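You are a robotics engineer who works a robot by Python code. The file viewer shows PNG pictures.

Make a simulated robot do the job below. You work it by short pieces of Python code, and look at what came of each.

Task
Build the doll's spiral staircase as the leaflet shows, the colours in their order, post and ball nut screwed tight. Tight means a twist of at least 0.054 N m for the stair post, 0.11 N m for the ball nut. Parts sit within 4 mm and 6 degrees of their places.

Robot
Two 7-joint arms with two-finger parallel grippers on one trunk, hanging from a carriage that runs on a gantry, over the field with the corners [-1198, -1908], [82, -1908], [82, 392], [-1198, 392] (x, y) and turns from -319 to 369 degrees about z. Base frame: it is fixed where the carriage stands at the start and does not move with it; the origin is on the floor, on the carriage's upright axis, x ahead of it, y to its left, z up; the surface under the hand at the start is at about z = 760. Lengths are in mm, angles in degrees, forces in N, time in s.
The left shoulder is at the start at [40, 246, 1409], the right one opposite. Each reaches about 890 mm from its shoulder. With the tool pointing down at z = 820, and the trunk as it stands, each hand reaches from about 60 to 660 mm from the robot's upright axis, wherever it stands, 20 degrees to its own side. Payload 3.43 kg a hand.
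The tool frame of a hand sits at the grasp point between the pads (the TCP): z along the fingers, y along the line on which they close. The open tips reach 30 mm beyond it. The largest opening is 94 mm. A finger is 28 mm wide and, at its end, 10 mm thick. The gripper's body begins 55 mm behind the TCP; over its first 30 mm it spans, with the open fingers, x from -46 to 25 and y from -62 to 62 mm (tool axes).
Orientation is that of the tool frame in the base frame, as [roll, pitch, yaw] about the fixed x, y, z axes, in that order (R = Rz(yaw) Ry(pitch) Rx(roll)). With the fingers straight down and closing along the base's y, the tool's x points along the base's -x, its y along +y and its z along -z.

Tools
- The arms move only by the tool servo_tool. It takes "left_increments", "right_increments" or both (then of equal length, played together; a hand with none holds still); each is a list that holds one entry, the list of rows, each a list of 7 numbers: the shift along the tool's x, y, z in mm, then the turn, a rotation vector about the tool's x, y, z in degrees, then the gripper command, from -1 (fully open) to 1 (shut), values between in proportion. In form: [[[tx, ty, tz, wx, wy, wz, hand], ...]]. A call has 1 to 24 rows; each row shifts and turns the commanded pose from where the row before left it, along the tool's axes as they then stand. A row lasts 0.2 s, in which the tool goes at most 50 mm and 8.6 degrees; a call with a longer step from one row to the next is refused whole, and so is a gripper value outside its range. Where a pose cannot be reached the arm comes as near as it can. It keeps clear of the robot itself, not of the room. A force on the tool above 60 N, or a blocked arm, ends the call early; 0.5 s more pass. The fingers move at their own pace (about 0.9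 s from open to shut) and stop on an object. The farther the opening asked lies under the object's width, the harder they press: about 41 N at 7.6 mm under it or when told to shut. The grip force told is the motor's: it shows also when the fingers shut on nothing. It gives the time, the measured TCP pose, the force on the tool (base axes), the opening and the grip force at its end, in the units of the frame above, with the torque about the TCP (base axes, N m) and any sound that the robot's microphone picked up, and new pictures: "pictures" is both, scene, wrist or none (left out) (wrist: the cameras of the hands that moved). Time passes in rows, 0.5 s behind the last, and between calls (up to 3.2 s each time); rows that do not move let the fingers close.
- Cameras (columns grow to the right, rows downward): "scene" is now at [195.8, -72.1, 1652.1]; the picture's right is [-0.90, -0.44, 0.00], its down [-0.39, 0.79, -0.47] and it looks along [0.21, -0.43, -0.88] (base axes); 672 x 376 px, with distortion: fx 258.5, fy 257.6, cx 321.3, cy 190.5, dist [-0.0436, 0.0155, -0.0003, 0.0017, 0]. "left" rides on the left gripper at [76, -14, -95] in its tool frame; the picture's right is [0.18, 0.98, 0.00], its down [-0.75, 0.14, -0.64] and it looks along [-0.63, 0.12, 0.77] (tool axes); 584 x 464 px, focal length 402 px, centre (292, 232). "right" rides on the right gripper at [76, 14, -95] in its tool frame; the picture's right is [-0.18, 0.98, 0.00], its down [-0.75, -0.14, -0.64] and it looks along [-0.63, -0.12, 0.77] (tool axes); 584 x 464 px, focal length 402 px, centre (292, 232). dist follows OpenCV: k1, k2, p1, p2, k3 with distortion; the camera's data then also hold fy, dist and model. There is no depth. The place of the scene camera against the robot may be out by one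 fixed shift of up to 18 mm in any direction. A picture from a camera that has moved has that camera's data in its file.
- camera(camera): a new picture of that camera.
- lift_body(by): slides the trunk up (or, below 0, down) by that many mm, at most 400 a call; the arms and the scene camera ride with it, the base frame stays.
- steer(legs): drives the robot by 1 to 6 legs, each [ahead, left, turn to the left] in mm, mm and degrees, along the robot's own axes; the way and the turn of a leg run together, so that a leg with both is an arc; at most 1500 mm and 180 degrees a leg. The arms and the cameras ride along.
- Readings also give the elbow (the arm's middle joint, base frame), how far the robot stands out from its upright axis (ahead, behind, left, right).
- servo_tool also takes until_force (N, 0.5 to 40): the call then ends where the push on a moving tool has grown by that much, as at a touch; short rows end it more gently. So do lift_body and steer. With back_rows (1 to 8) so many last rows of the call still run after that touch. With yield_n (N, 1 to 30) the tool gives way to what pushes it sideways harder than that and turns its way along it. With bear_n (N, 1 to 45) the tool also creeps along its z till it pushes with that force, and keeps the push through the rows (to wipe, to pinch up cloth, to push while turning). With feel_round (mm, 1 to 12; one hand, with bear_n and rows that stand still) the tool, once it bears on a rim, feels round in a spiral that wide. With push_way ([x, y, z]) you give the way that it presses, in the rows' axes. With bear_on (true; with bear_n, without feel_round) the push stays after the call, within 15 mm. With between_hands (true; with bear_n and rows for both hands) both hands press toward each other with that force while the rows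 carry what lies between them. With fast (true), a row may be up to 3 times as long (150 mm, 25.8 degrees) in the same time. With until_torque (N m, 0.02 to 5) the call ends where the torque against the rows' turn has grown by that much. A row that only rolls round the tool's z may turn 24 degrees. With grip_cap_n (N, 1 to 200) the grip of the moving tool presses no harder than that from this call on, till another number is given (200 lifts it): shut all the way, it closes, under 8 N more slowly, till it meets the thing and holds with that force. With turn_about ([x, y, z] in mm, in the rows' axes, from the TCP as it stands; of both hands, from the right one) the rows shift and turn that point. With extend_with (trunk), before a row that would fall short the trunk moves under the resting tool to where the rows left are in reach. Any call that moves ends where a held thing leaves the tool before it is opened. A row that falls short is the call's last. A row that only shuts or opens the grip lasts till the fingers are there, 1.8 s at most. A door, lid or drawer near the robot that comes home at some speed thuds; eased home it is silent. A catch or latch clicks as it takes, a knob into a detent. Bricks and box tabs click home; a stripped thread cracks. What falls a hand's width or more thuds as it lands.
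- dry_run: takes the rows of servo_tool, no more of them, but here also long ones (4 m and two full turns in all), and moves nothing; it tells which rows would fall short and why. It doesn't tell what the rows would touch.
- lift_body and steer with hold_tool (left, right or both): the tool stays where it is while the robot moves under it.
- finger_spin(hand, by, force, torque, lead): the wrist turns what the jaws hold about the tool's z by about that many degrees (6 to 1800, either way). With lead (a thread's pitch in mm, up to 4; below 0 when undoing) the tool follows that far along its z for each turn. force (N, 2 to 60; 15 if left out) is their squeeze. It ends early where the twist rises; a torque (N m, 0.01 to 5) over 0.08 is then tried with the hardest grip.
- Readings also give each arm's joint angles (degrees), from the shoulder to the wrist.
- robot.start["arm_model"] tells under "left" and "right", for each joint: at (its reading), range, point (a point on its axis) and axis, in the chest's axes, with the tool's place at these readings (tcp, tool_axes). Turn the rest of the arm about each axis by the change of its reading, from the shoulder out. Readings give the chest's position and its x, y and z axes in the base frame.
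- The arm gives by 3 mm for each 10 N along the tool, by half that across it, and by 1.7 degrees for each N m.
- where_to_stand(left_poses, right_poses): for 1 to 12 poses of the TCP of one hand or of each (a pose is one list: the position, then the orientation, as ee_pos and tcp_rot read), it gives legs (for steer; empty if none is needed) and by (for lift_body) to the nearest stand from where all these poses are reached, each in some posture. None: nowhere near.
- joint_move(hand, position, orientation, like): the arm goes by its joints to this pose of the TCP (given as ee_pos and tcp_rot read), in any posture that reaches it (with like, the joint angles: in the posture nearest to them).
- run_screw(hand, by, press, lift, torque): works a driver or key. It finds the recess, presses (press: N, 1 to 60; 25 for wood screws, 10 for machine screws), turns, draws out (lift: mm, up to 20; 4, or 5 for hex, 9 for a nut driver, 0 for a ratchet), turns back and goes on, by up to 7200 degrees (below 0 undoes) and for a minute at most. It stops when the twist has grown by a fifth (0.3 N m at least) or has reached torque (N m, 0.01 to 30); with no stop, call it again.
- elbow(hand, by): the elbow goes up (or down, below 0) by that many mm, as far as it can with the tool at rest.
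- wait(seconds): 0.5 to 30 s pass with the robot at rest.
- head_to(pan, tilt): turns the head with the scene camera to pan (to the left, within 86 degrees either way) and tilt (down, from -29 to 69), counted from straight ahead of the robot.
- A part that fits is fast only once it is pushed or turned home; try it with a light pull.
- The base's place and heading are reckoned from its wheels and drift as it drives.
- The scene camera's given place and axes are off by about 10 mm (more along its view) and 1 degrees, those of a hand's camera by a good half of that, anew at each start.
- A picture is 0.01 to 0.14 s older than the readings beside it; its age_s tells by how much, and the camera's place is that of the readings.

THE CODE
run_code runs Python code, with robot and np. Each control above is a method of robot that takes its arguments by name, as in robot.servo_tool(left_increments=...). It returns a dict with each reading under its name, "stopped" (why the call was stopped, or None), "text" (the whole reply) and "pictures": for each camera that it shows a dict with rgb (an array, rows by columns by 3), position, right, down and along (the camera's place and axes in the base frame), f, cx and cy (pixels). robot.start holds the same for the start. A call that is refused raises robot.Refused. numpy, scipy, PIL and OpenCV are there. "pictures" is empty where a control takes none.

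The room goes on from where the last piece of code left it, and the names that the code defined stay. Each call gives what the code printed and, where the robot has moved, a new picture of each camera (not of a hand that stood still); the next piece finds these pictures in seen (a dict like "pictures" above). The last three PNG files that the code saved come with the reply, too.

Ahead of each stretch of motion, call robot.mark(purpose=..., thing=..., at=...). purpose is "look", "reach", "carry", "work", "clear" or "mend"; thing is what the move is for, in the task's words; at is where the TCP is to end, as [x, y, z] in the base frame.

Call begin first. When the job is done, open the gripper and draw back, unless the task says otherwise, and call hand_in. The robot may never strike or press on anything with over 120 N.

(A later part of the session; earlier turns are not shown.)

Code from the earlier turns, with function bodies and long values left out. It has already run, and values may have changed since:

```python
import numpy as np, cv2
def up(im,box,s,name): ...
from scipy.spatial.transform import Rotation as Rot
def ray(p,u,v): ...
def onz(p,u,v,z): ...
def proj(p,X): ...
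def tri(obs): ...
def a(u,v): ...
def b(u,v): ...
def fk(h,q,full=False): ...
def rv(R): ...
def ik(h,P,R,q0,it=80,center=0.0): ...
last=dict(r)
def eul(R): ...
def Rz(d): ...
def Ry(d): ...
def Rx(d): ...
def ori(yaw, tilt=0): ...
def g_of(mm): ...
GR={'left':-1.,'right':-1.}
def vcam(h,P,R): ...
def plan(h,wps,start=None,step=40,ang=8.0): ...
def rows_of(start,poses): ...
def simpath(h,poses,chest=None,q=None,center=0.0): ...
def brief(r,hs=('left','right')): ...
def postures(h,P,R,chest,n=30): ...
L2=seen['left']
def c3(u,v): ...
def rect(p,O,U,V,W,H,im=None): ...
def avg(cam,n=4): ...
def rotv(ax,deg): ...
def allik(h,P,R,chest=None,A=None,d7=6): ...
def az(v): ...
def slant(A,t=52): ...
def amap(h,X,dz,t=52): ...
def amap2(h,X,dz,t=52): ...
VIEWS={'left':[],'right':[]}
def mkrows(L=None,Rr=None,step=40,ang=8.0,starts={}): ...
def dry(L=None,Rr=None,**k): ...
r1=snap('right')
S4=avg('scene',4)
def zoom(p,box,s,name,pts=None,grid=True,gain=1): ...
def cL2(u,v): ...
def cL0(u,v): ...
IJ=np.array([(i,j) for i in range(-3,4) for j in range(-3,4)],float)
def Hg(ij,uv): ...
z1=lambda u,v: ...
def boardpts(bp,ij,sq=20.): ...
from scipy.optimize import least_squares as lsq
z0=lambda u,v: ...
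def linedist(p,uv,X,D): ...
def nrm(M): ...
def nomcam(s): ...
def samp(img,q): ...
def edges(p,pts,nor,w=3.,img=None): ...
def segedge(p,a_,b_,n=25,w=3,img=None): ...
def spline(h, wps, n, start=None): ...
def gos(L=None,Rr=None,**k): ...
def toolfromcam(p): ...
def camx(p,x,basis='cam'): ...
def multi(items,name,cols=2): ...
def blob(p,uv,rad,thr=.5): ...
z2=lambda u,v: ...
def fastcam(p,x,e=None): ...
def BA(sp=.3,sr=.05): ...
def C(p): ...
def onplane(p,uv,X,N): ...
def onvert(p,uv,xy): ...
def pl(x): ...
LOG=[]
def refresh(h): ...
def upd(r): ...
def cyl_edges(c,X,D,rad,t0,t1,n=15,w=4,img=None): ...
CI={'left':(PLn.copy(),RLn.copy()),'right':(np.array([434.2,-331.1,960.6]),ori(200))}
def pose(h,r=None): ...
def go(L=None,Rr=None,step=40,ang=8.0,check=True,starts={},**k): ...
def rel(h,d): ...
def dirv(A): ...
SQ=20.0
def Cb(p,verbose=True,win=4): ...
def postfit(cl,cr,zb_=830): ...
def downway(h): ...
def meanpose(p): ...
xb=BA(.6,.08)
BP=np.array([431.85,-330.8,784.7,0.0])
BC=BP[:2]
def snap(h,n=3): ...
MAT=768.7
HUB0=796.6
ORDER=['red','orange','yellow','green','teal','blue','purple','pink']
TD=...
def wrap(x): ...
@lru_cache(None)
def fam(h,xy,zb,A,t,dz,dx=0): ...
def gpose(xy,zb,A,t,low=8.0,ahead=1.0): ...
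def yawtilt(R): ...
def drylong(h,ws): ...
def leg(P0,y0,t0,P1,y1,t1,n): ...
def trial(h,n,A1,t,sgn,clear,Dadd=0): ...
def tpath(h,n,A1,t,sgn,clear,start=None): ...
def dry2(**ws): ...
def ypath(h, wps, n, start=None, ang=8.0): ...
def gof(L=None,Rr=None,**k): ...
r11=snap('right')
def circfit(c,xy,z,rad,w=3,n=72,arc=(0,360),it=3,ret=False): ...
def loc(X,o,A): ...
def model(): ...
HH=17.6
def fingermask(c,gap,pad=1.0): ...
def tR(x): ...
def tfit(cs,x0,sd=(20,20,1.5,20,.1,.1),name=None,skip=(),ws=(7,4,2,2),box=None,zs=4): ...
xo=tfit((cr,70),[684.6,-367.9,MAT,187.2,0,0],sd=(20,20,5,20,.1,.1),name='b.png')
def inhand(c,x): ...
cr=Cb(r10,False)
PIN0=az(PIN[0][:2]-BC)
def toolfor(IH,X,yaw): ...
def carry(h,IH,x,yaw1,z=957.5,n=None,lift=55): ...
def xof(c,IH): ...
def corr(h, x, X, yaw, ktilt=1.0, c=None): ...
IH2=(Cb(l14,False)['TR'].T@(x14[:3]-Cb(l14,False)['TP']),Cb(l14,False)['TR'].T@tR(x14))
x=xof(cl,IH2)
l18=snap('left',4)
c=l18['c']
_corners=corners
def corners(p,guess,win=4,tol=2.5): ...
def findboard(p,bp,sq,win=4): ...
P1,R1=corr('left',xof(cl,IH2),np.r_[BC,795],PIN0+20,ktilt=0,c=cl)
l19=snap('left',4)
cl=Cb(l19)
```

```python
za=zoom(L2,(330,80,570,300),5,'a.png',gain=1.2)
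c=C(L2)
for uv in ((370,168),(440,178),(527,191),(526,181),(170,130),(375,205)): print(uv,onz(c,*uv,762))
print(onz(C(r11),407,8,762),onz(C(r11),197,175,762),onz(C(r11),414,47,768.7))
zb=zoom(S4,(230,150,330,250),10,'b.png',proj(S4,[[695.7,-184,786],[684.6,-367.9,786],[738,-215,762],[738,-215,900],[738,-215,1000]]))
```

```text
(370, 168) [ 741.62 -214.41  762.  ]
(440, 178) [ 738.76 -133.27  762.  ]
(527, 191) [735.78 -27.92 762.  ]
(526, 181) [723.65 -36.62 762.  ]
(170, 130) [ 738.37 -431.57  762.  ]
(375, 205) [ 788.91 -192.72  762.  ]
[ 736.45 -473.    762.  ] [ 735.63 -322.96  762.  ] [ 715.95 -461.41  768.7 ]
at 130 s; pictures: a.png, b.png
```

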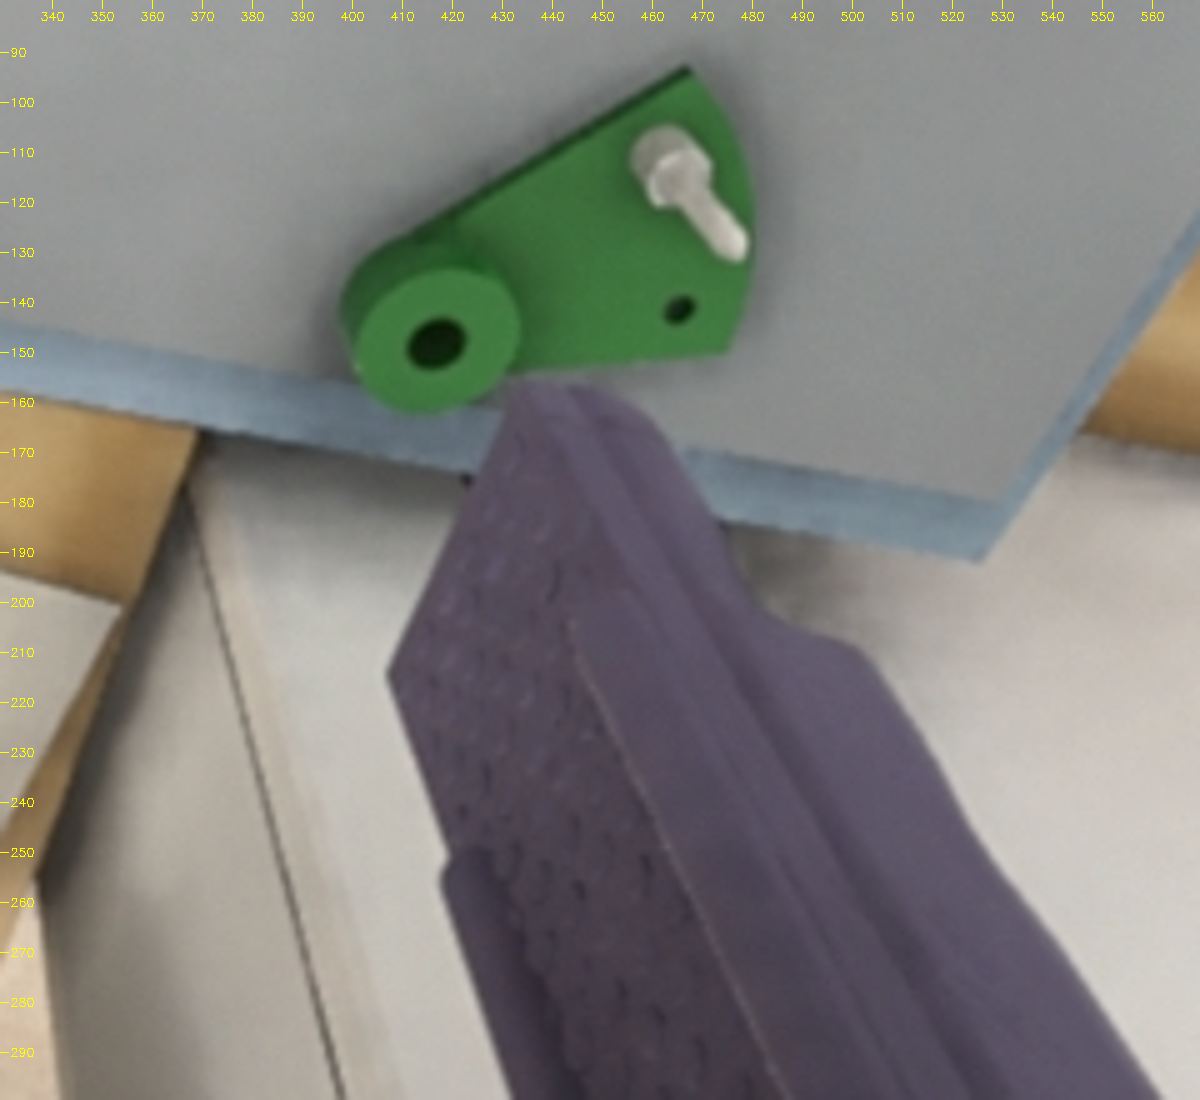

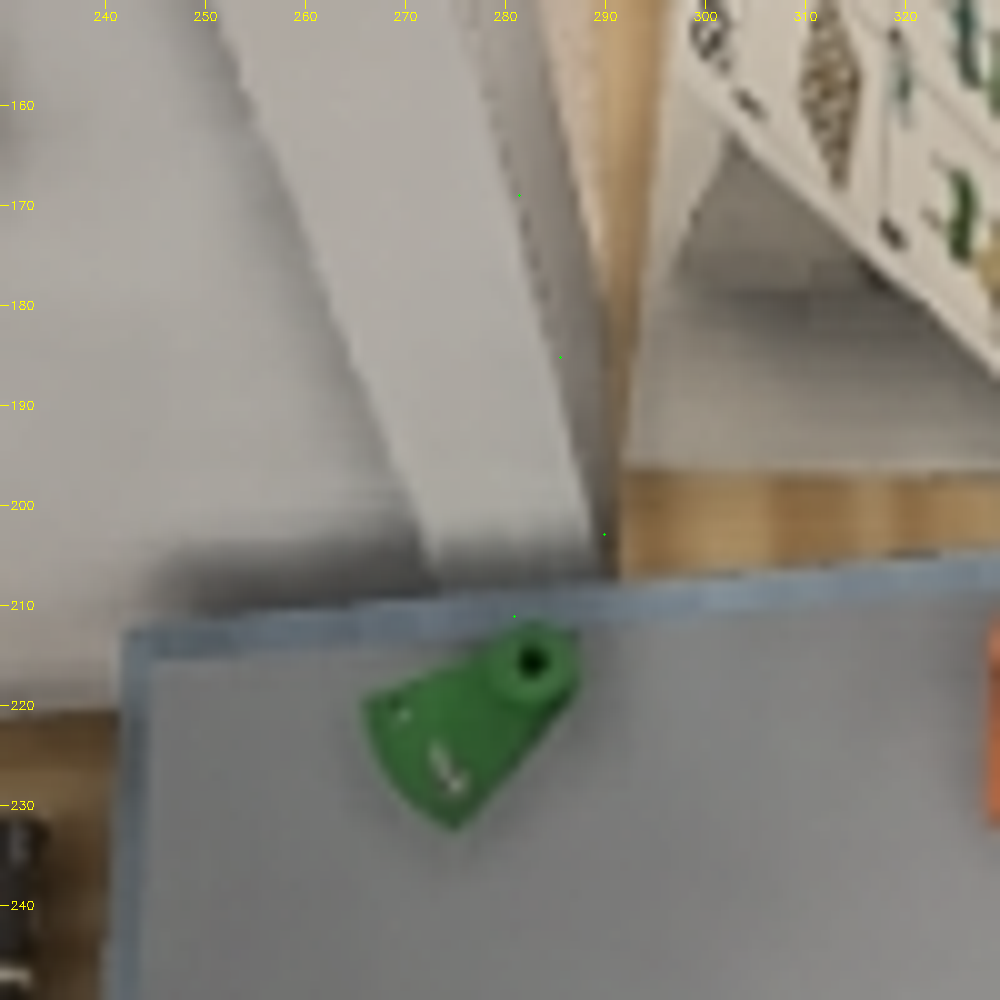

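```python
def resync(h,p,stopped_line=None):
    CI[h]=(meanpose(p)[0],LOG[-1][2][1] if LOG[-1][0]==h else CI[h][1])
CI['left']=(P1+[0,0,1.5],R1)
P0,R0_=CI['left'];yl,tl=yawtilt(R0_);print(yl,tl)
Pgh=gpose(TD['green'][0],MAT+70,10,36)[0]-22*dirv(10)
y1=yl+wrap(190-yl)
Lw=[(P0,R0_,g_of(41))]+ypath('left',[(P0-45*R0_[:,2],yl,tl,g_of(42)),(P0-80*R0_[:,2]+[-8,8,0],yl,tl,g_of(42)),((365,-235,905),yl,tl,g_of(50)),((450,-190,905),yl+(y1-yl)*.3,-42,g_of(60)),(Pgh,y1,-36,g_of(70))],17,start=(P0,yl,tl,g_of(41)))
Pg,Rg=gpose(xo[:2],769.5,-28,36,low=7.3,ahead=0.5)
Rw=[(CI['right'][0],CI['right'][1],GR['right'])]*10+plan('right',[(Pg+[0,0,48],Rg,g_of(46),3),(Pg+[0,0,10],Rg,g_of(42),3),(Pg,Rg,g_of(42),2)])
robot.mark(purpose="reach",thing="orange tread (left hand lets go of the red tread)",at=Pg.round(1).tolist())
r=gos(Lw,Rw)
l20=snap('left');r12=snap('right');cr=C(r12)
x=tfit((cr,42),xo,sd=(3,3,2,1,.1,.1),name='a.png');inhand(cr,x);
```

```text
170.524027707904 -45.082036140230855
Traceback (most recent call last):
  File "code65", line 12, in <module>
    r=gos(Lw,Rw)
  File "code26", line 14, in gos
    def gos(L=None,Rr=None,**k): return go(L,Rr,step=49.5,ang=8.55,**k)
                                        ~~^^^^^^^^^^^^^^^^^^^^^^^^^^^^^
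  File "code34", line 8, in go
    if 'every row is in reach' not in t: raise RuntimeError(t)
                                         ^^^^^^^^^^^^^^^^^^^^^
RuntimeError: left hand would fall short: row 6, 17, 18 (row 6: joint 3, 5 at its end (1 is at the shoulder); short by 23.0 mm and 0.0 degrees; another posture of the arm reaches the last pose; with extend_with the robot looks for a place from which the rows are in reach)
at 130 s; pictures: scene
```

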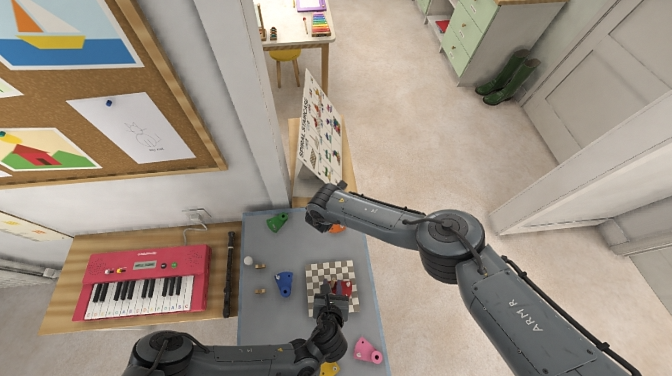

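```python
def short(t): return t.replace('; with extend_with the robot looks for a place from which the rows are in reach','').replace(' (1 is at the shoulder)','').replace('another posture of the arm reaches the last pose','other posture ok')
def drys(L=None,Rr=None): return short(dry(L,Rr,step=149,ang=25))
def mk(A0):
    Pgh=gpose(TD['green'][0],MAT+70,A0,36)[0]-22*dirv(A0);y1=yl+wrap(A0+180-yl)
    return [(P0,R0_,g_of(41))]+ypath('left',[(P0-42*R0_[:,2],yl,tl,g_of(42)),((366,-308,885),yl-8,tl,g_of(44)),((372,-240,890),yl-26,-42,g_of(50)),((455,-190,895),yl-22,-38,g_of(60)),(Pgh,y1,-36,g_of(70))],17,start=(P0,yl,tl,g_of(41)))
for A0 in (-20,-10,0,10): print(A0,drys(mk(A0),Rw))
for A0 in (-10,0,10): print(allik('left',*gpose(TD['green'][0],MAT+70,A0,36))[::4])
```

```text
-20 every row is in reach
-10 every row is in reach
0 every row is in reach
10 every row is in reach
[[  51.49   23.53  -85.49   67.19  -22.61  -36.29  -87.     46.53  361.41   58.82 1210.68]
 [  44.09   22.92  -72.9    67.36  -21.52  -39.59  -99.     45.92  339.01   56.41 1183.81]
 [  37.34   20.98  -61.34   67.55  -19.46  -42.49 -111.     43.98  316.91   47.48 1159.82]
 [  31.41   18.02  -50.92   67.92  -16.57  -45.02 -123.     41.02  296.09   33.42 1138.79]
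 [  66.44   20.2  -112.17   67.31  -21.8   -29.31  -63.     34.83  403.11   42.32 1267.94]
 [  73.04   16.24 -125.4    67.53  -19.92  -25.96  -51.     21.6   420.01   22.92 1295.57]
 [  19.4     4.95  -25.94   68.6    -4.26  -49.16 -159.     13.    246.92  -33.04 1099.91]
 [  15.19  -11.53   -4.94   68.36    9.61  -48.1   165.      7.    225.43 -119.08 1098.46]
 [  15.36   -8.63   -8.52   68.48    7.41  -48.65  171.      1.    226.81 -104.17 1095.99]]
[[  49.7    21.04  -82.42   66.16  -23.17  -44.35  -81.     44.04  359.54   44.88 1201.34]
 [  43.21   20.45  -71.9    66.56  -19.65  -47.24  -93.     43.45  338.72   42.49 1177.75]
 [  59.97   19.6   -99.84   65.65  -26.49  -38.9   -63.     42.6   389.81   37.03 1240.36]
 [  34.56   17.7   -57.97   67.26  -12.89  -50.43 -111.     40.7   308.73   29.52 1146.89]
 [  66.33   17.14 -111.51   65.57  -27.25  -35.    -51.58   35.49  407.21   24.61 1265.93]
 [  69.8    15.13 -118.35   65.52  -27.16  -32.61  -45.     28.65  415.89   14.43 1280.56]
 [  20.81    4.81  -32.22   67.57    6.27  -51.87 -153.     19.    253.06  -36.84 1102.65]
 [  16.04  -14.74   -6.36   66.27   22.54  -45.    164.35    7.65  228.93 -138.26 1104.47]
 [  16.22  -17.54   -2.45   66.03   23.87  -43.52  159.      5.46  228.94 -152.03 1109.  ]
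 [  16.13  -11.36  -10.9    66.46   20.6   -46.59  171.      1.    230.04 -121.22 1100.66]]
[[  48.28   17.88  -79.35   63.77  -24.01  -51.68  -75.     40.88  358.85   26.9  1193.46]
 [  42.74   17.42  -70.82   64.55  -18.29  -54.33  -87.     40.42  340.31   25.28 1173.02]
 [  57.26   16.74  -94.14   62.65  -30.64  -46.08  -57.     39.74  386.6    20.1  1227.68]
 [  35.41   15.16  -59.83   65.32   -8.41  -56.65 -105.     38.16  313.81   14.32 1146.92]
 [  66.39   13.03 -111.15   61.88  -34.26  -38.65  -39.     35.85  411.43    0.55 1264.73]
 [  26.01    7.89  -44.22   65.28    9.25  -56.53 -135.     30.89  276.37  -23.54 1115.64]
 [  23.21    3.87  -38.07   64.84   15.93  -55.12 -147.     25.    264.37  -44.87 1107.75]
 [  74.66    6.63 -129.48   61.9   -34.42  -30.15  -21.     17.52  429.83  -32.09 1300.86]
 [  20.09   -3.37  -27.93   63.68   24.65  -51.3  -165.      7.    250.11  -83.13 1102.74]
 [  18.38  -19.12   -4.89   61.99   33.9   -40.    163.43    3.88  239.17 -162.13 1116.85]
 [  18.25  -15.05  -11.2    62.24   32.54  -43.18  171.      1.    239.84 -142.46 1110.48]]
at 130 s; pictures: scene
```

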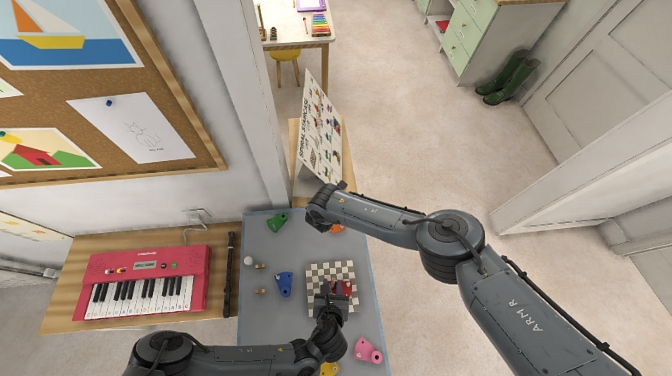

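```python
LOOSE={n:np.r_[TD[n][0],MAT,TD[n][1],0,0] for n in ORDER[1:]};LOOSE['orange']=xo.copy();LOOSE['teal']=np.r_[99,-109.9,MAT,30.5,0,0]
PLACED=['red']
def placed_x(k): return np.r_[BC,HUB0+HH*k,PIN0+20+40*k,0,0]
def tread_pts(x):
    P=[np.r_[model()[0][::3]]]
    B=52*dirv(20)
    P.append([B+2.5*dirv(a_)+[0,0,z] for a_ in range(0,360,60) for z in np.linspace(18,49,8)]+[B+5.5*dirv(a_)+[0,0,17.5] for a_ in range(0,360,45)])
    return np.vstack(P)@tR(x).T+x[:3]
def obstacles(skip=()):
    O={'post':np.array([np.r_[BC,z]+(6 if z<937 else 3)*dirv(a_) for a_ in range(0,360,30) for z in np.arange(800,953,4)]),
       'basepin':np.array([np.r_[BC,z]+52*dirv(PIN0)+2.5*dirv(a_) for a_ in range(0,360,60) for z in np.arange(800,829,4)]),
       'ball':np.array([np.r_[542,-60,797]+13*np.cos(e)*dirv(a_)+[0,0,13*np.sin(e)] for a_ in range(0,360,45) for e in (0,.7,1.4)]),
       'wall':np.array([[738,y,z] for y in range(-215,200,8) for z in range(760,1200,8)])}
    for k,n in enumerate(PLACED): O[n]=tread_pts(placed_x(k))
    for n,x in LOOSE.items(): O[n]=tread_pts(x)
    return {k:v for k,v in O.items() if k not in skip}
def boxes(h,gap):
    g=gap/2;cy=-15.5 if h=='left' else 11.7
    B={'body':((-25,25),(-62,62),(-115,-55)),'motor':((-47,-25),(-22,22),(-112,-58)),'cam':((58,102),(cy-20,cy+20),(-125,-82)),'strut':((25,80),(cy-14,cy+14),(-140,-100)),'wrist':((-48,48),(-48,48),(-240,-115))}
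    for s in (1,-1):
        B['tip%+d'%s]=((-14,14),tuple(sorted((s*g,s*(g+12)))),(4,30));B['fing%+d'%s]=((-15,15),tuple(sorted((s*g,s*(g+17)))),(-55,6))
    return B
def clearance(h,W,skip=(),held=None,thr=12):
    O=obstacles(skip);best={};prev=(*CI[h],GR[h])
    for i,w in enumerate(W):
        for s in (.33,.66,1):
            P=prev[0]+(w[0]-prev[0])*s;R=Rot.from_rotvec(rv(w[1]@prev[1].T)*s).as_matrix()@prev[1];gap=max((1-(prev[2]+(w[2]-prev[2])*s))*47,30.6)
            for on,X in O.items():
                Y=(X-P)@R
                for bn,b_ in boxes(h,gap).items():
                    b_=np.array(b_);d=np.linalg.norm(np.maximum(np.maximum(b_[:,0]-Y,Y-b_[:,1]),0),axis=1).min()
                    if d<thr and d<best.get((on,bn),(1e9,))[0]: best[(on,bn)]=(round(float(d),1),i+1)
                if held is not None:
                    Hp=(tread_pts(np.zeros(6))@held[1].T+held[0]);Hp=np.vstack([Hp,(model()[0][::3]*[1,1,0])@held[1].T+held[0]])
                    from scipy.spatial.distance import cdist
                    d=cdist(Hp,Y).min()
                    if d<thr and d<best.get((on,'held'),(1e9,))[0]: best[(on,'held')]=(round(float(d),1),i+1)
        prev=w
    print(h,'close:',best);return min([v[0] for v in best.values()],default=thr)
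Lw=mk(8)
clearance('left',Lw);clearance('right',Rw)
```

```text
left close: {('post', 'cam'): (6.3, 1), ('post', 'tip+1'): (7.3, 1), ('post', 'fing+1'): (7.3, 1), ('post', 'tip-1'): (10.9, 1), ('post', 'fing-1'): (11.4, 1), ('red', 'tip+1'): (0.0, 1), ('red', 'fing+1'): (10.0, 1), ('red', 'tip-1'): (1.1, 1), ('red', 'fing-1'): (11.1, 1), ('basepin', 'fing+1'): (6.6, 2), ('basepin', 'tip+1'): (11.3, 2)}
right close: {('orange', 'fing+1'): (2.2, 18), ('orange', 'tip+1'): (2.5, 18), ('orange', 'tip-1'): (5.0, 16)}
at 130 s; pictures: none, as the robot has not moved
```

```python
Pg,Rg=gpose(xo[:2],769.5,-35,36,low=7.3,ahead=0.5)
Rw=[(CI['right'][0],CI['right'][1],GR['right'])]*10+plan('right',[(Pg+[0,0,48],Rg,g_of(44),3),(Pg+[0,0,10],Rg,g_of(41),3),(Pg,Rg,g_of(41),2)])
clearance('right',Rw)
robot.mark(purpose="reach",thing="orange tread",at=Pg.round(1).tolist())
r=gos(Lw,Rw)
l20=snap('left');r12=snap('right');cr=C(r12)
x=tfit((cr,41),xo,sd=(3,3,2,1,.1,.1),name='a.png');inhand(cr,x);
```

```text
right close: {('orange', 'fing+1'): (6.1, 18), ('orange', 'tip+1'): (2.2, 18), ('orange', 'tip-1'): (4.6, 18)}
t 134.8 stopped: None chest [69.9, -296.1, 1410.2]
  left [664.2, -187.9, 877.2] [179.8, -35.9, 7.8] F [0.9, 0.0, -0.1] T [0.02, 0.01, 0.0] gap 68.2 gf 0.1 q [50.6, 20.8, -86.0, 69.8, -26.2, -51.4, -68.0] elb [360.8, 43.5, 1203.6]
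  right [678.1, -365.5, 809.6] [179.8, -36.0, -35.2] F [0.1, 0.0, -0.7] T [-0.02, 0.0, 0.01] gap 41.0 gf 0.0 q [50.0, -15.5, -91.1, 8.9, -26.2, -42.3, -47.7] elb [353.8, -419.7, 1207.1]
  >> left joints allow a turn about the tool's z of: [80.0, -210.0]
  >> right joints allow a turn about the tool's z of: [220.0, -120.0]
  true left [ 665.57 -186.69  877.83] err [-0.94  1.41 -1.25] [-0.21  0.12 -0.13]
  true right [ 678.89 -365.51  809.46] err [ 0.03 -1.62  0.28] [-0.04  0.05 -0.35]
tread [ 684.76 -368.46  769.76  187.01    0.01   -0.02] inl 100 / 105 med 0.1
 corner rel. hub (along,right,up) [-0.35  1.27  7.39]
at 135 s; pictures: scene, right, left, a.png
```

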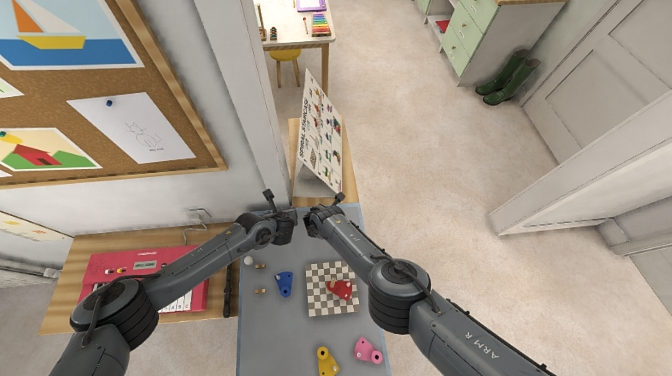

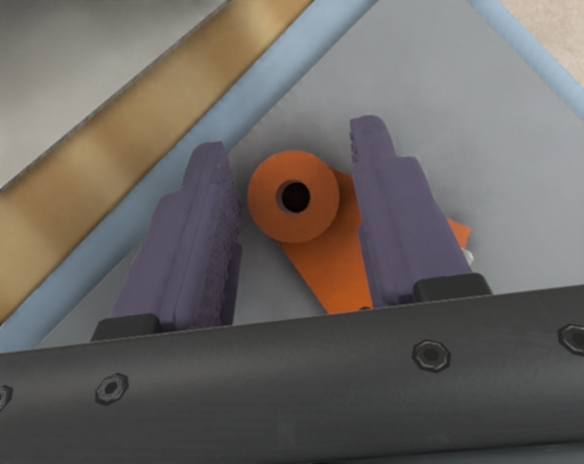

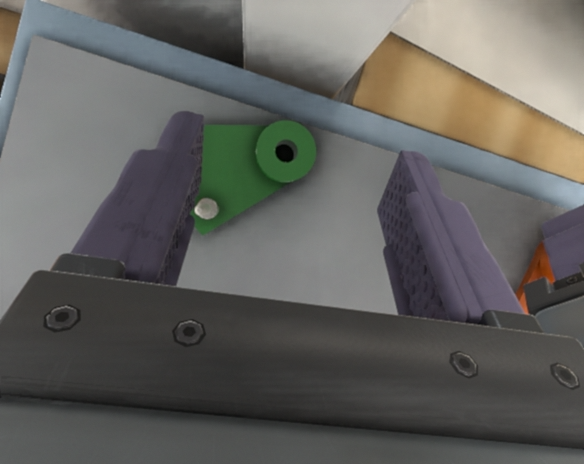

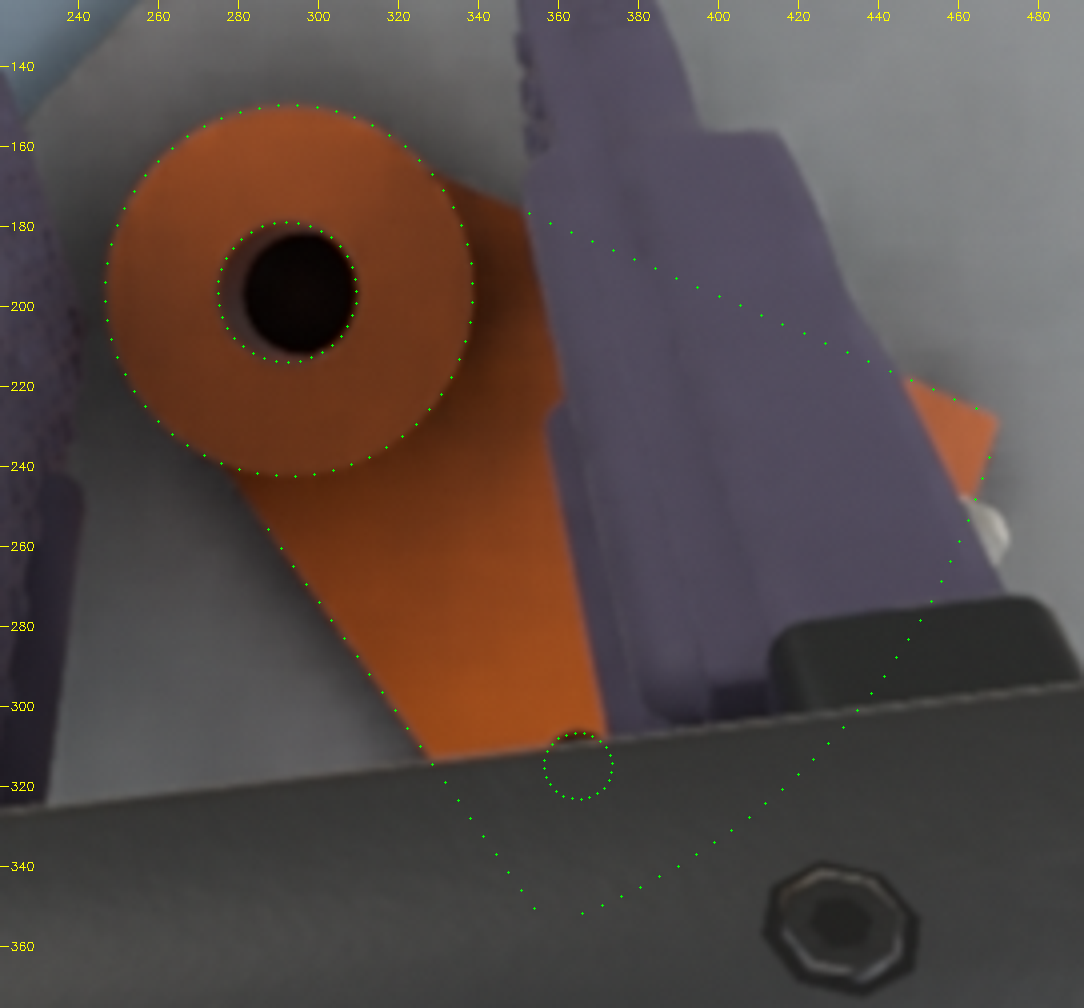

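```python
def close_on(h,c,x,low=7.3,ahead=.5,name='a.png'):
    A_=az(c['TR'][:,2]);d=(x[:3]+[0,0,low]-ahead*dirv(A_))-(c['TP']+c['TR']@[-13.8,0,30])
    w=[(rel(h,d*.8),None,g_of(37),1),(None,None,1.0,1)]
    go(**{'L' if h=='left' else 'Rr':w},check=False)
    p=snap(h);c=C(p);x=tfit((c,last[h+'_finger_gap']),x,sd=(3,3,1,3,.1,.1),name=name);x[4:]=0
    return p,c,x,inhand(c,x)
r13,cr,x,IH=close_on('right',cr,x)
def carry(h,IH,yaw1,z=958.5,n=None,lift=55):
    P1,R1=toolfor(IH,(*BC,z),yaw1);P0,R0_=CI[h];y0,t0=yawtilt(R0_);D=wrap(yawtilt(R1)[0]-y0);t1=yawtilt(R1)[1]
    dist=np.linalg.norm((P1-P0)[:2]);s=max(.15,1-88/dist)
    Pm=P0+(P1-P0)*s;Pm[2]=P1[2]+3
    n=n or min(21,int(np.ceil(max(abs(D)/8+4,(lift+dist+100)/30))))
    W=[(P0+[0,0,dz],R0_,1.) for dz in (1.5,5,13)]+ypath(h,[(P0+[0,0,lift],y0+D*.04,t0,1),(Pm,y0+D*.75,t1,1),(P1,y0+D,t1,1)],n,start=(P0+[0,0,13],y0,t0,1))
    W[-1]=(P1,R1,1.);return W
del LOOSE['orange']
W=carry('right',IH,PIN0+60);clearance('right',W,held=IH);print(len(W),drys(Rr=W))
```

```text
t 135.5 stopped: None chest [70.5, -295.3, 1410.4]
  right [678.7, -364.2, 810.7] [179.8, -36.0, -35.2] F [-0.8, -0.2, -0.5] T [0.03, -0.01, -0.01] gap 30.7 gf 41.0 q [49.6, -14.7, -88.9, 10.4, -24.5, -44.0, -50.1] elb [356.4, -425.6, 1202.5]
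  >> right joints allow a turn about the tool's z of: [290.0, -120.0]
  true right [ 678.87 -364.04  810.76] err [-0.48 -1.06  1.65] [-0.01  0.07 -0.42]
tread [ 684.9  -368.33  770.47  187.57    0.01   -0.01] inl 83 / 87 med 0.13
 corner rel. hub (along,right,up) [-0.97  0.17  7.87]
right close: {('post', 'held'): (7.1, 20)}
20 every row is in reach
at 136 s; pictures: scene, right, a.png
```

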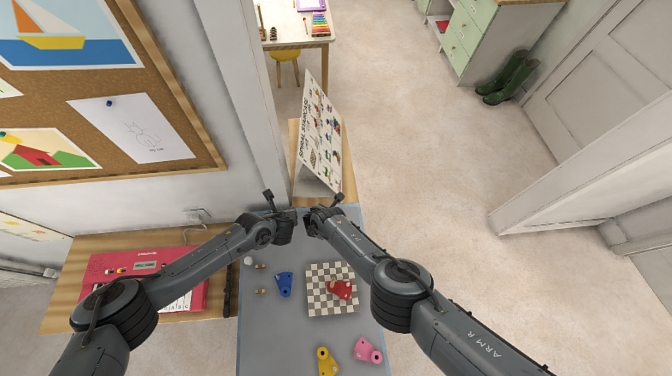

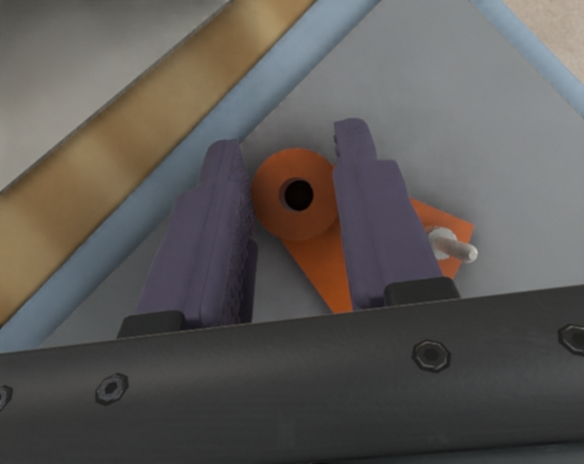

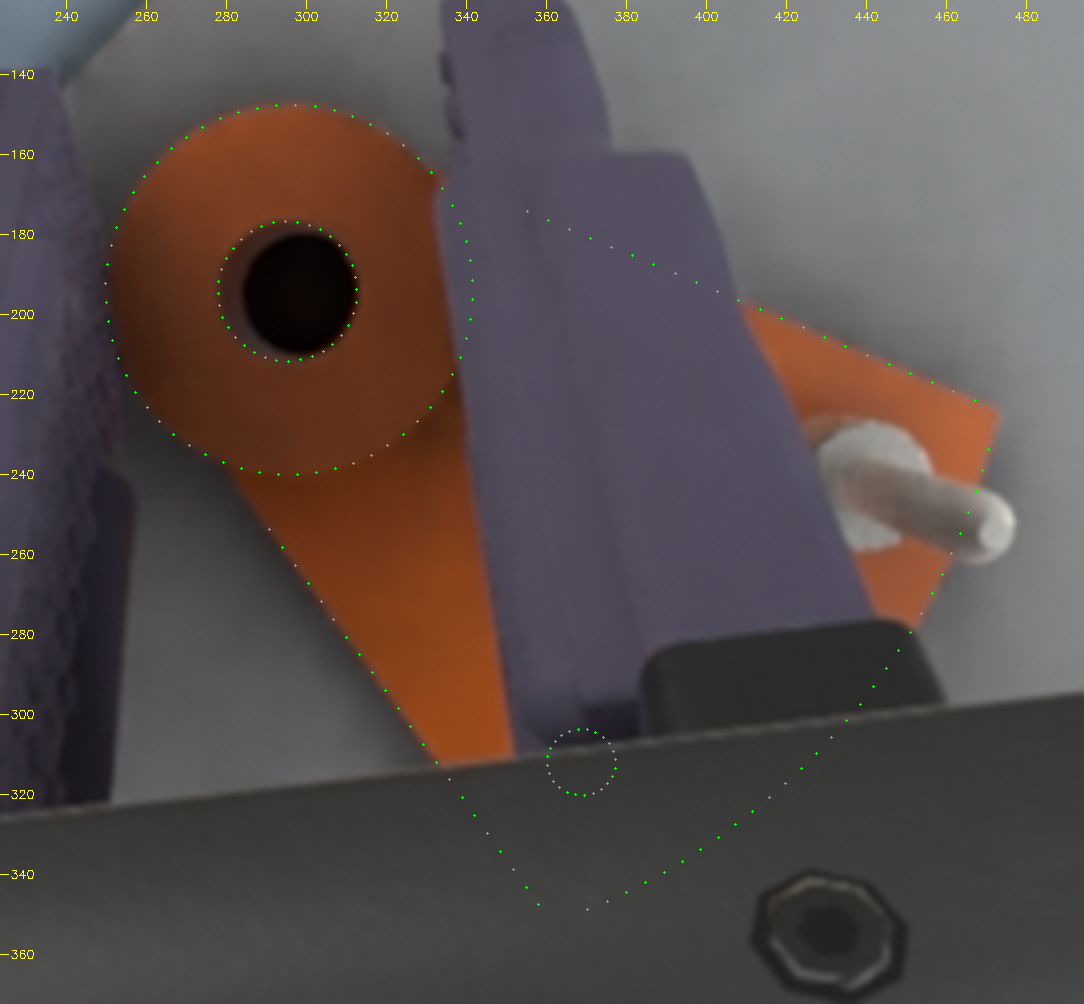

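```python
robot.mark(purpose="carry",thing="orange tread",at=W[-1][0].round(1).tolist())
r=gos(Rr=W)
r14=snap('right');cr=Cb(r14);print(xof(cr,IH))
x14=tfit((cr,30.6),xof(cr,IH),sd=(2,2,1.5,2,1,1))
ma=multi([(r13,(240,140,490,280),4,None,True,1.3),(r14,(240,140,490,280),4,None,True,1.3)],'a.png',cols=1)
```

```text
t 140.0 stopped: None chest [70.5, -295.2, 1409.9]
  right [429.4, -337.5, 996.1] [179.7, -36.0, 67.0] F [-0.6, -0.2, 0.2] T [-0.05, -0.01, 0.03] gap 30.7 gf 41.1 q [77.6, 41.8, -119.4, 122.3, -20.7, -27.4, -100.0] elb [375.5, -744.9, 1339.4]
  >> right joints allow a turn about the tool's z of: [290.0, -80.0]
  true right [ 432.11 -336.87  995.2 ] err [ 3.05  0.81 -3.56] [ 0.05 -0.19 -0.38]
right 6 corners; pose corr [-0.94 -0.23  0.26 -0.01  0.05  0.01] rms 0.03
[ 432.73 -330.55  955.66  -70.3     0.     -0.12]
tread [ 432.87 -330.58  954.72  -70.45    0.04   -0.46] inl 62 / 77 med 0.27
at 140 s; pictures: scene, right, a.png
```

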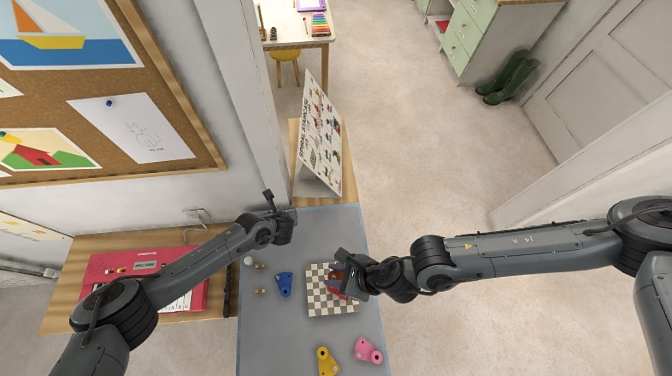

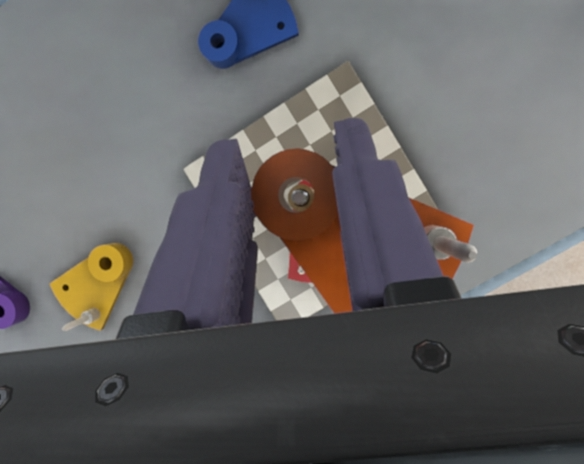

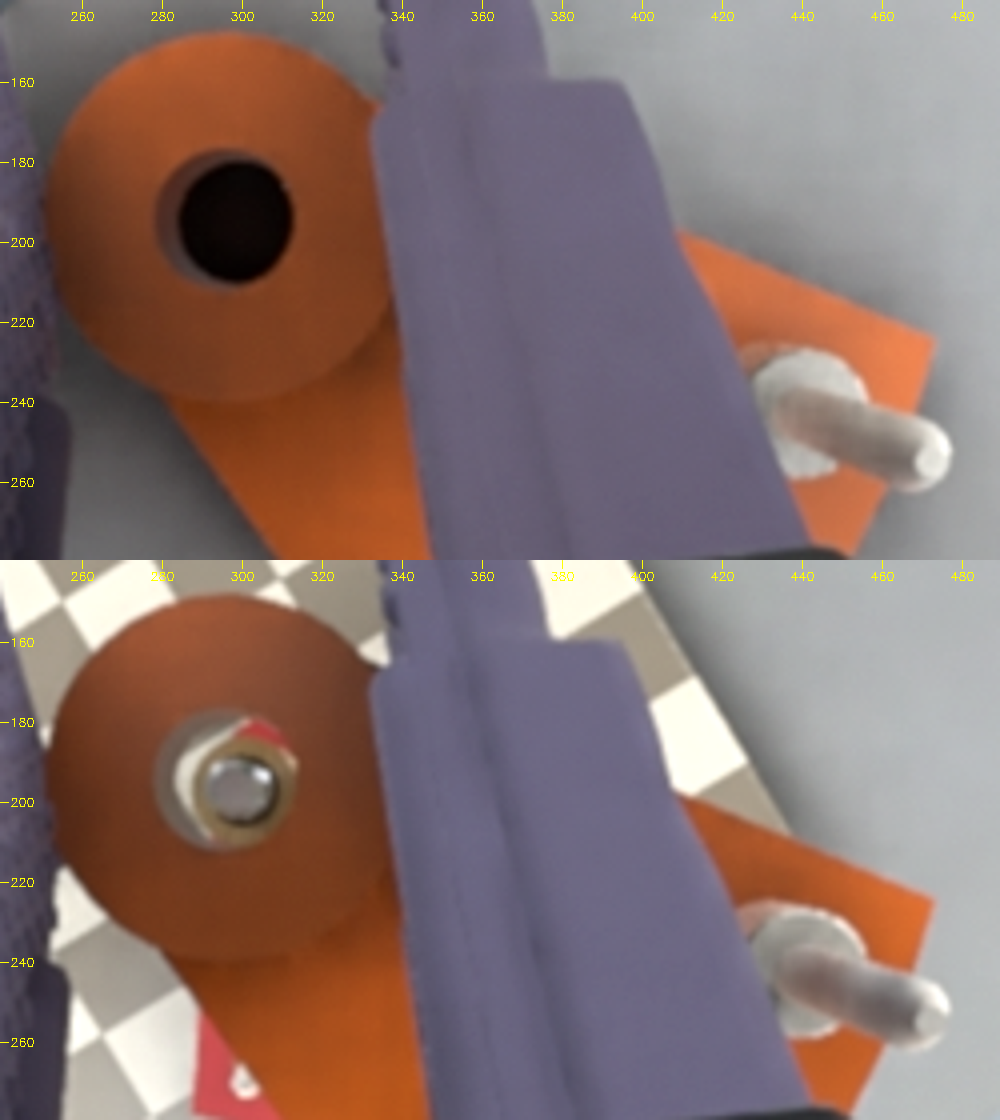

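```python
def hw(h,w): return {'L' if h=='left' else 'Rr':w}
def slide(h,c,x,k,yaw=None):
    zt=HUB0+HH*k+31.5+5.5
    P1,R1=corr(h,x,np.r_[BC,zt],PIN0+20+40*k if yaw is None else yaw,ktilt=.7,c=c);dz=x[2]-zt
    w=[(P1+[0,0,dz-4],R1,1,1),(P1,R1,1,max(2,int(dz/12)))]
    r=go(**hw(h,w),until_force=7)
    p=snap(h);c=Cb(p);x=xof(c,IH);print(x)
    if r['stopped']: CI[h]=(P1+[0,0,x[2]-zt],R1)
    return p,c,x
r15,cr,x=slide('right',cr,xof(cr,IH),1)
ma=multi([(r14,(240,140,490,280),4,None,True,1.3),(r15,(240,140,490,280),4,None,True,1.3)],'a.png',cols=1)
```

```text
t 144.5 stopped: None chest [70.7, -295.4, 1409.9]
  right [429.2, -336.2, 893.0] [179.5, -36.0, 67.6] F [2.5, -1.0, 0.0] T [-0.04, -0.07, -0.01] gap 30.7 gf 41.1 q [66.1, 36.1, -123.6, 107.3, -7.5, -24.1, -111.5] elb [368.9, -716.8, 1276.3]
  >> right joints allow a turn about the tool's z of: [360.0, -70.0]
  true right [ 428.93 -337.85  893.08] err [ 0.66  0.1  -1.22] [-0.09 -0.34 -0.07]
right 14 corners; pose corr [-0.62 -0.23 -0.38  0.    0.05 -0.1 ] rms 0.03
[ 431.38 -330.44  852.41  -69.86   -0.09   -0.22]
at 145 s; pictures: scene, right, a.png
```

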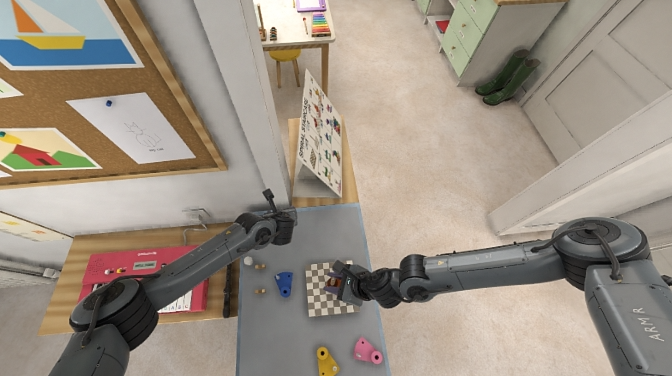

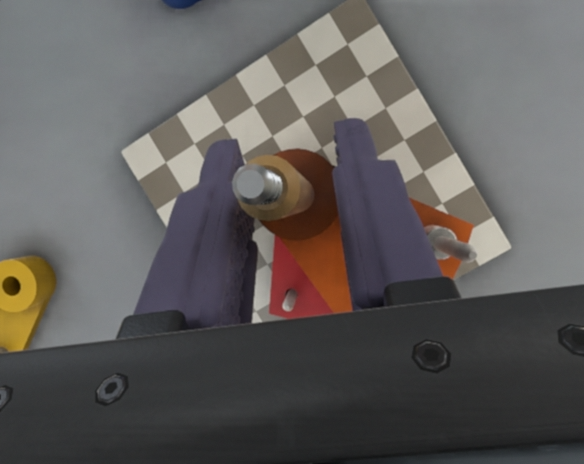

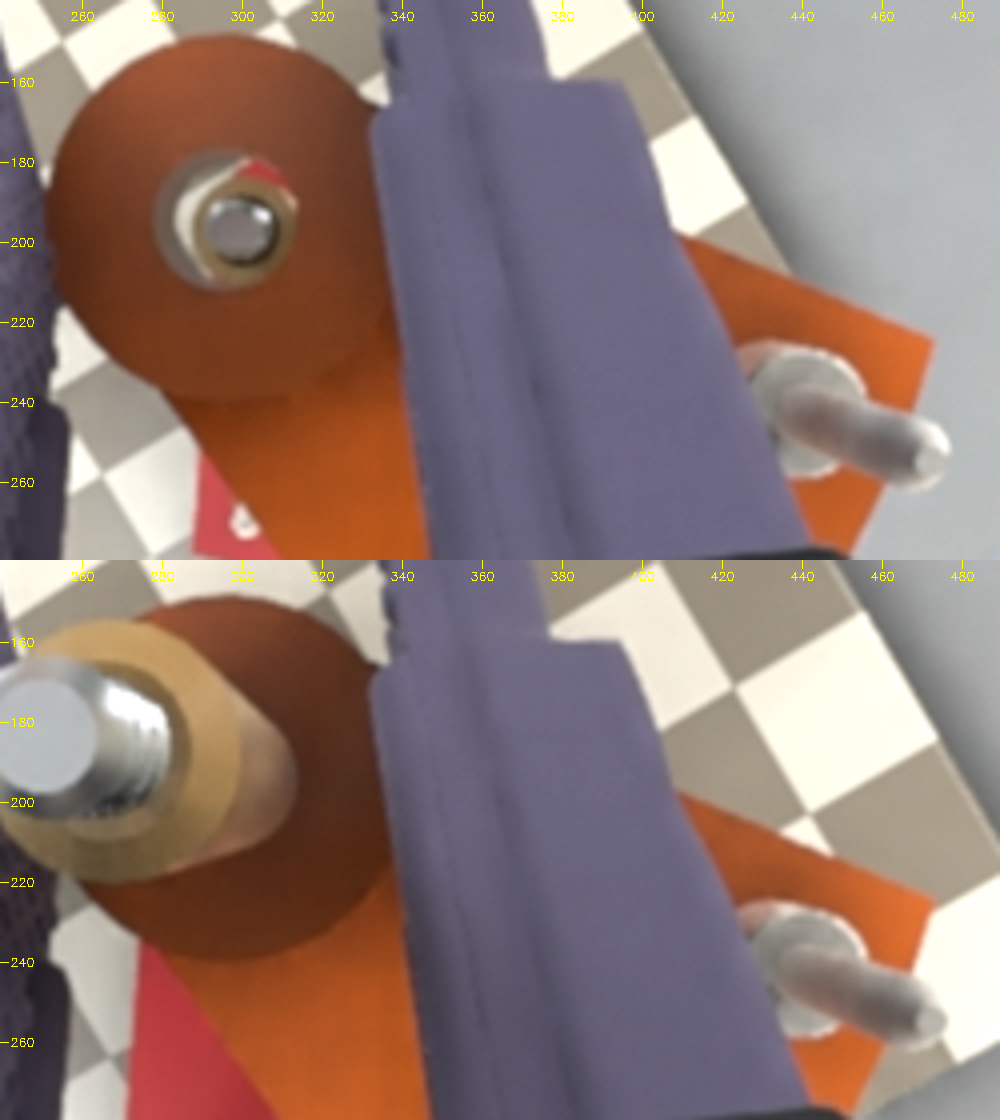

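```python
print('red corner az',az(onz(cr,270,313.5,HUB0+5)[:2]-BC)+29.2)
def seat(h,c,x,k,yaw=None):
    zt=HUB0+HH*k-2.0
    P1,R1=corr(h,x,np.r_[BC,zt],PIN0+20+40*k if yaw is None else yaw,ktilt=0.5,c=c);dz=x[2]-zt
    r=go(**hw(h,[(P1+[0,0,dz-3],R1,1,1),(P1+[0,0,26],R1,1,3),(P1+[0,0,6],R1,1,4),(P1,R1,1,4)]),until_force=6)
    p=snap(h);c=Cb(p);x=xof(c,IH);print(x,'expected z',HUB0+HH*k)
    if r['stopped']: CI[h]=(P1+[0,0,x[2]-zt],R1)
    return p,c,x
r16,cr,x=seat('right',cr,x,1)
ma=multi([(r15,(240,140,490,280),4,None,True,1.3),(r16,(240,140,490,280),4,None,True,1.3)],'a.png',cols=1)
```

```text
red corner az -109.73454534944294
t 147.7 stopped: stopped in row 12 (right hand): the force on the tool changed by as much as was asked; the commanded pose now lies on the row's line, as far along as the tool got chest [69.9, -295.2, 1408.0]
  right [428.7, -338.6, 854.8] [179.7, -36.0, 67.5] F [0.0, 0.6, 1.0] T [0.02, -0.03, 0.01] gap 30.7 gf 40.6 q [62.8, 33.3, -125.4, 100.8, -3.4, -21.5, -113.3] elb [369.4, -703.4, 1258.4]
  >> right joints allow a turn about the tool's z of: [360.0, -70.0]
  >> stopped in row 12 (right hand): the force on the tool changed by as much as was asked; the commanded pose now lies on the row's line, as far along as the tool got
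  true right [ 429.07 -338.01  856.11] err [0.27 0.32 2.02] [ 0.01 -0.33  0.04]
right 10 corners; pose corr [-0.26  0.52 -0.    0.02  0.01 -0.02] rms 0.04
[ 431.48 -330.88  815.21  -69.78    0.03   -0.12] expected z 814.2
at 148 s; pictures: scene, right, a.png
```

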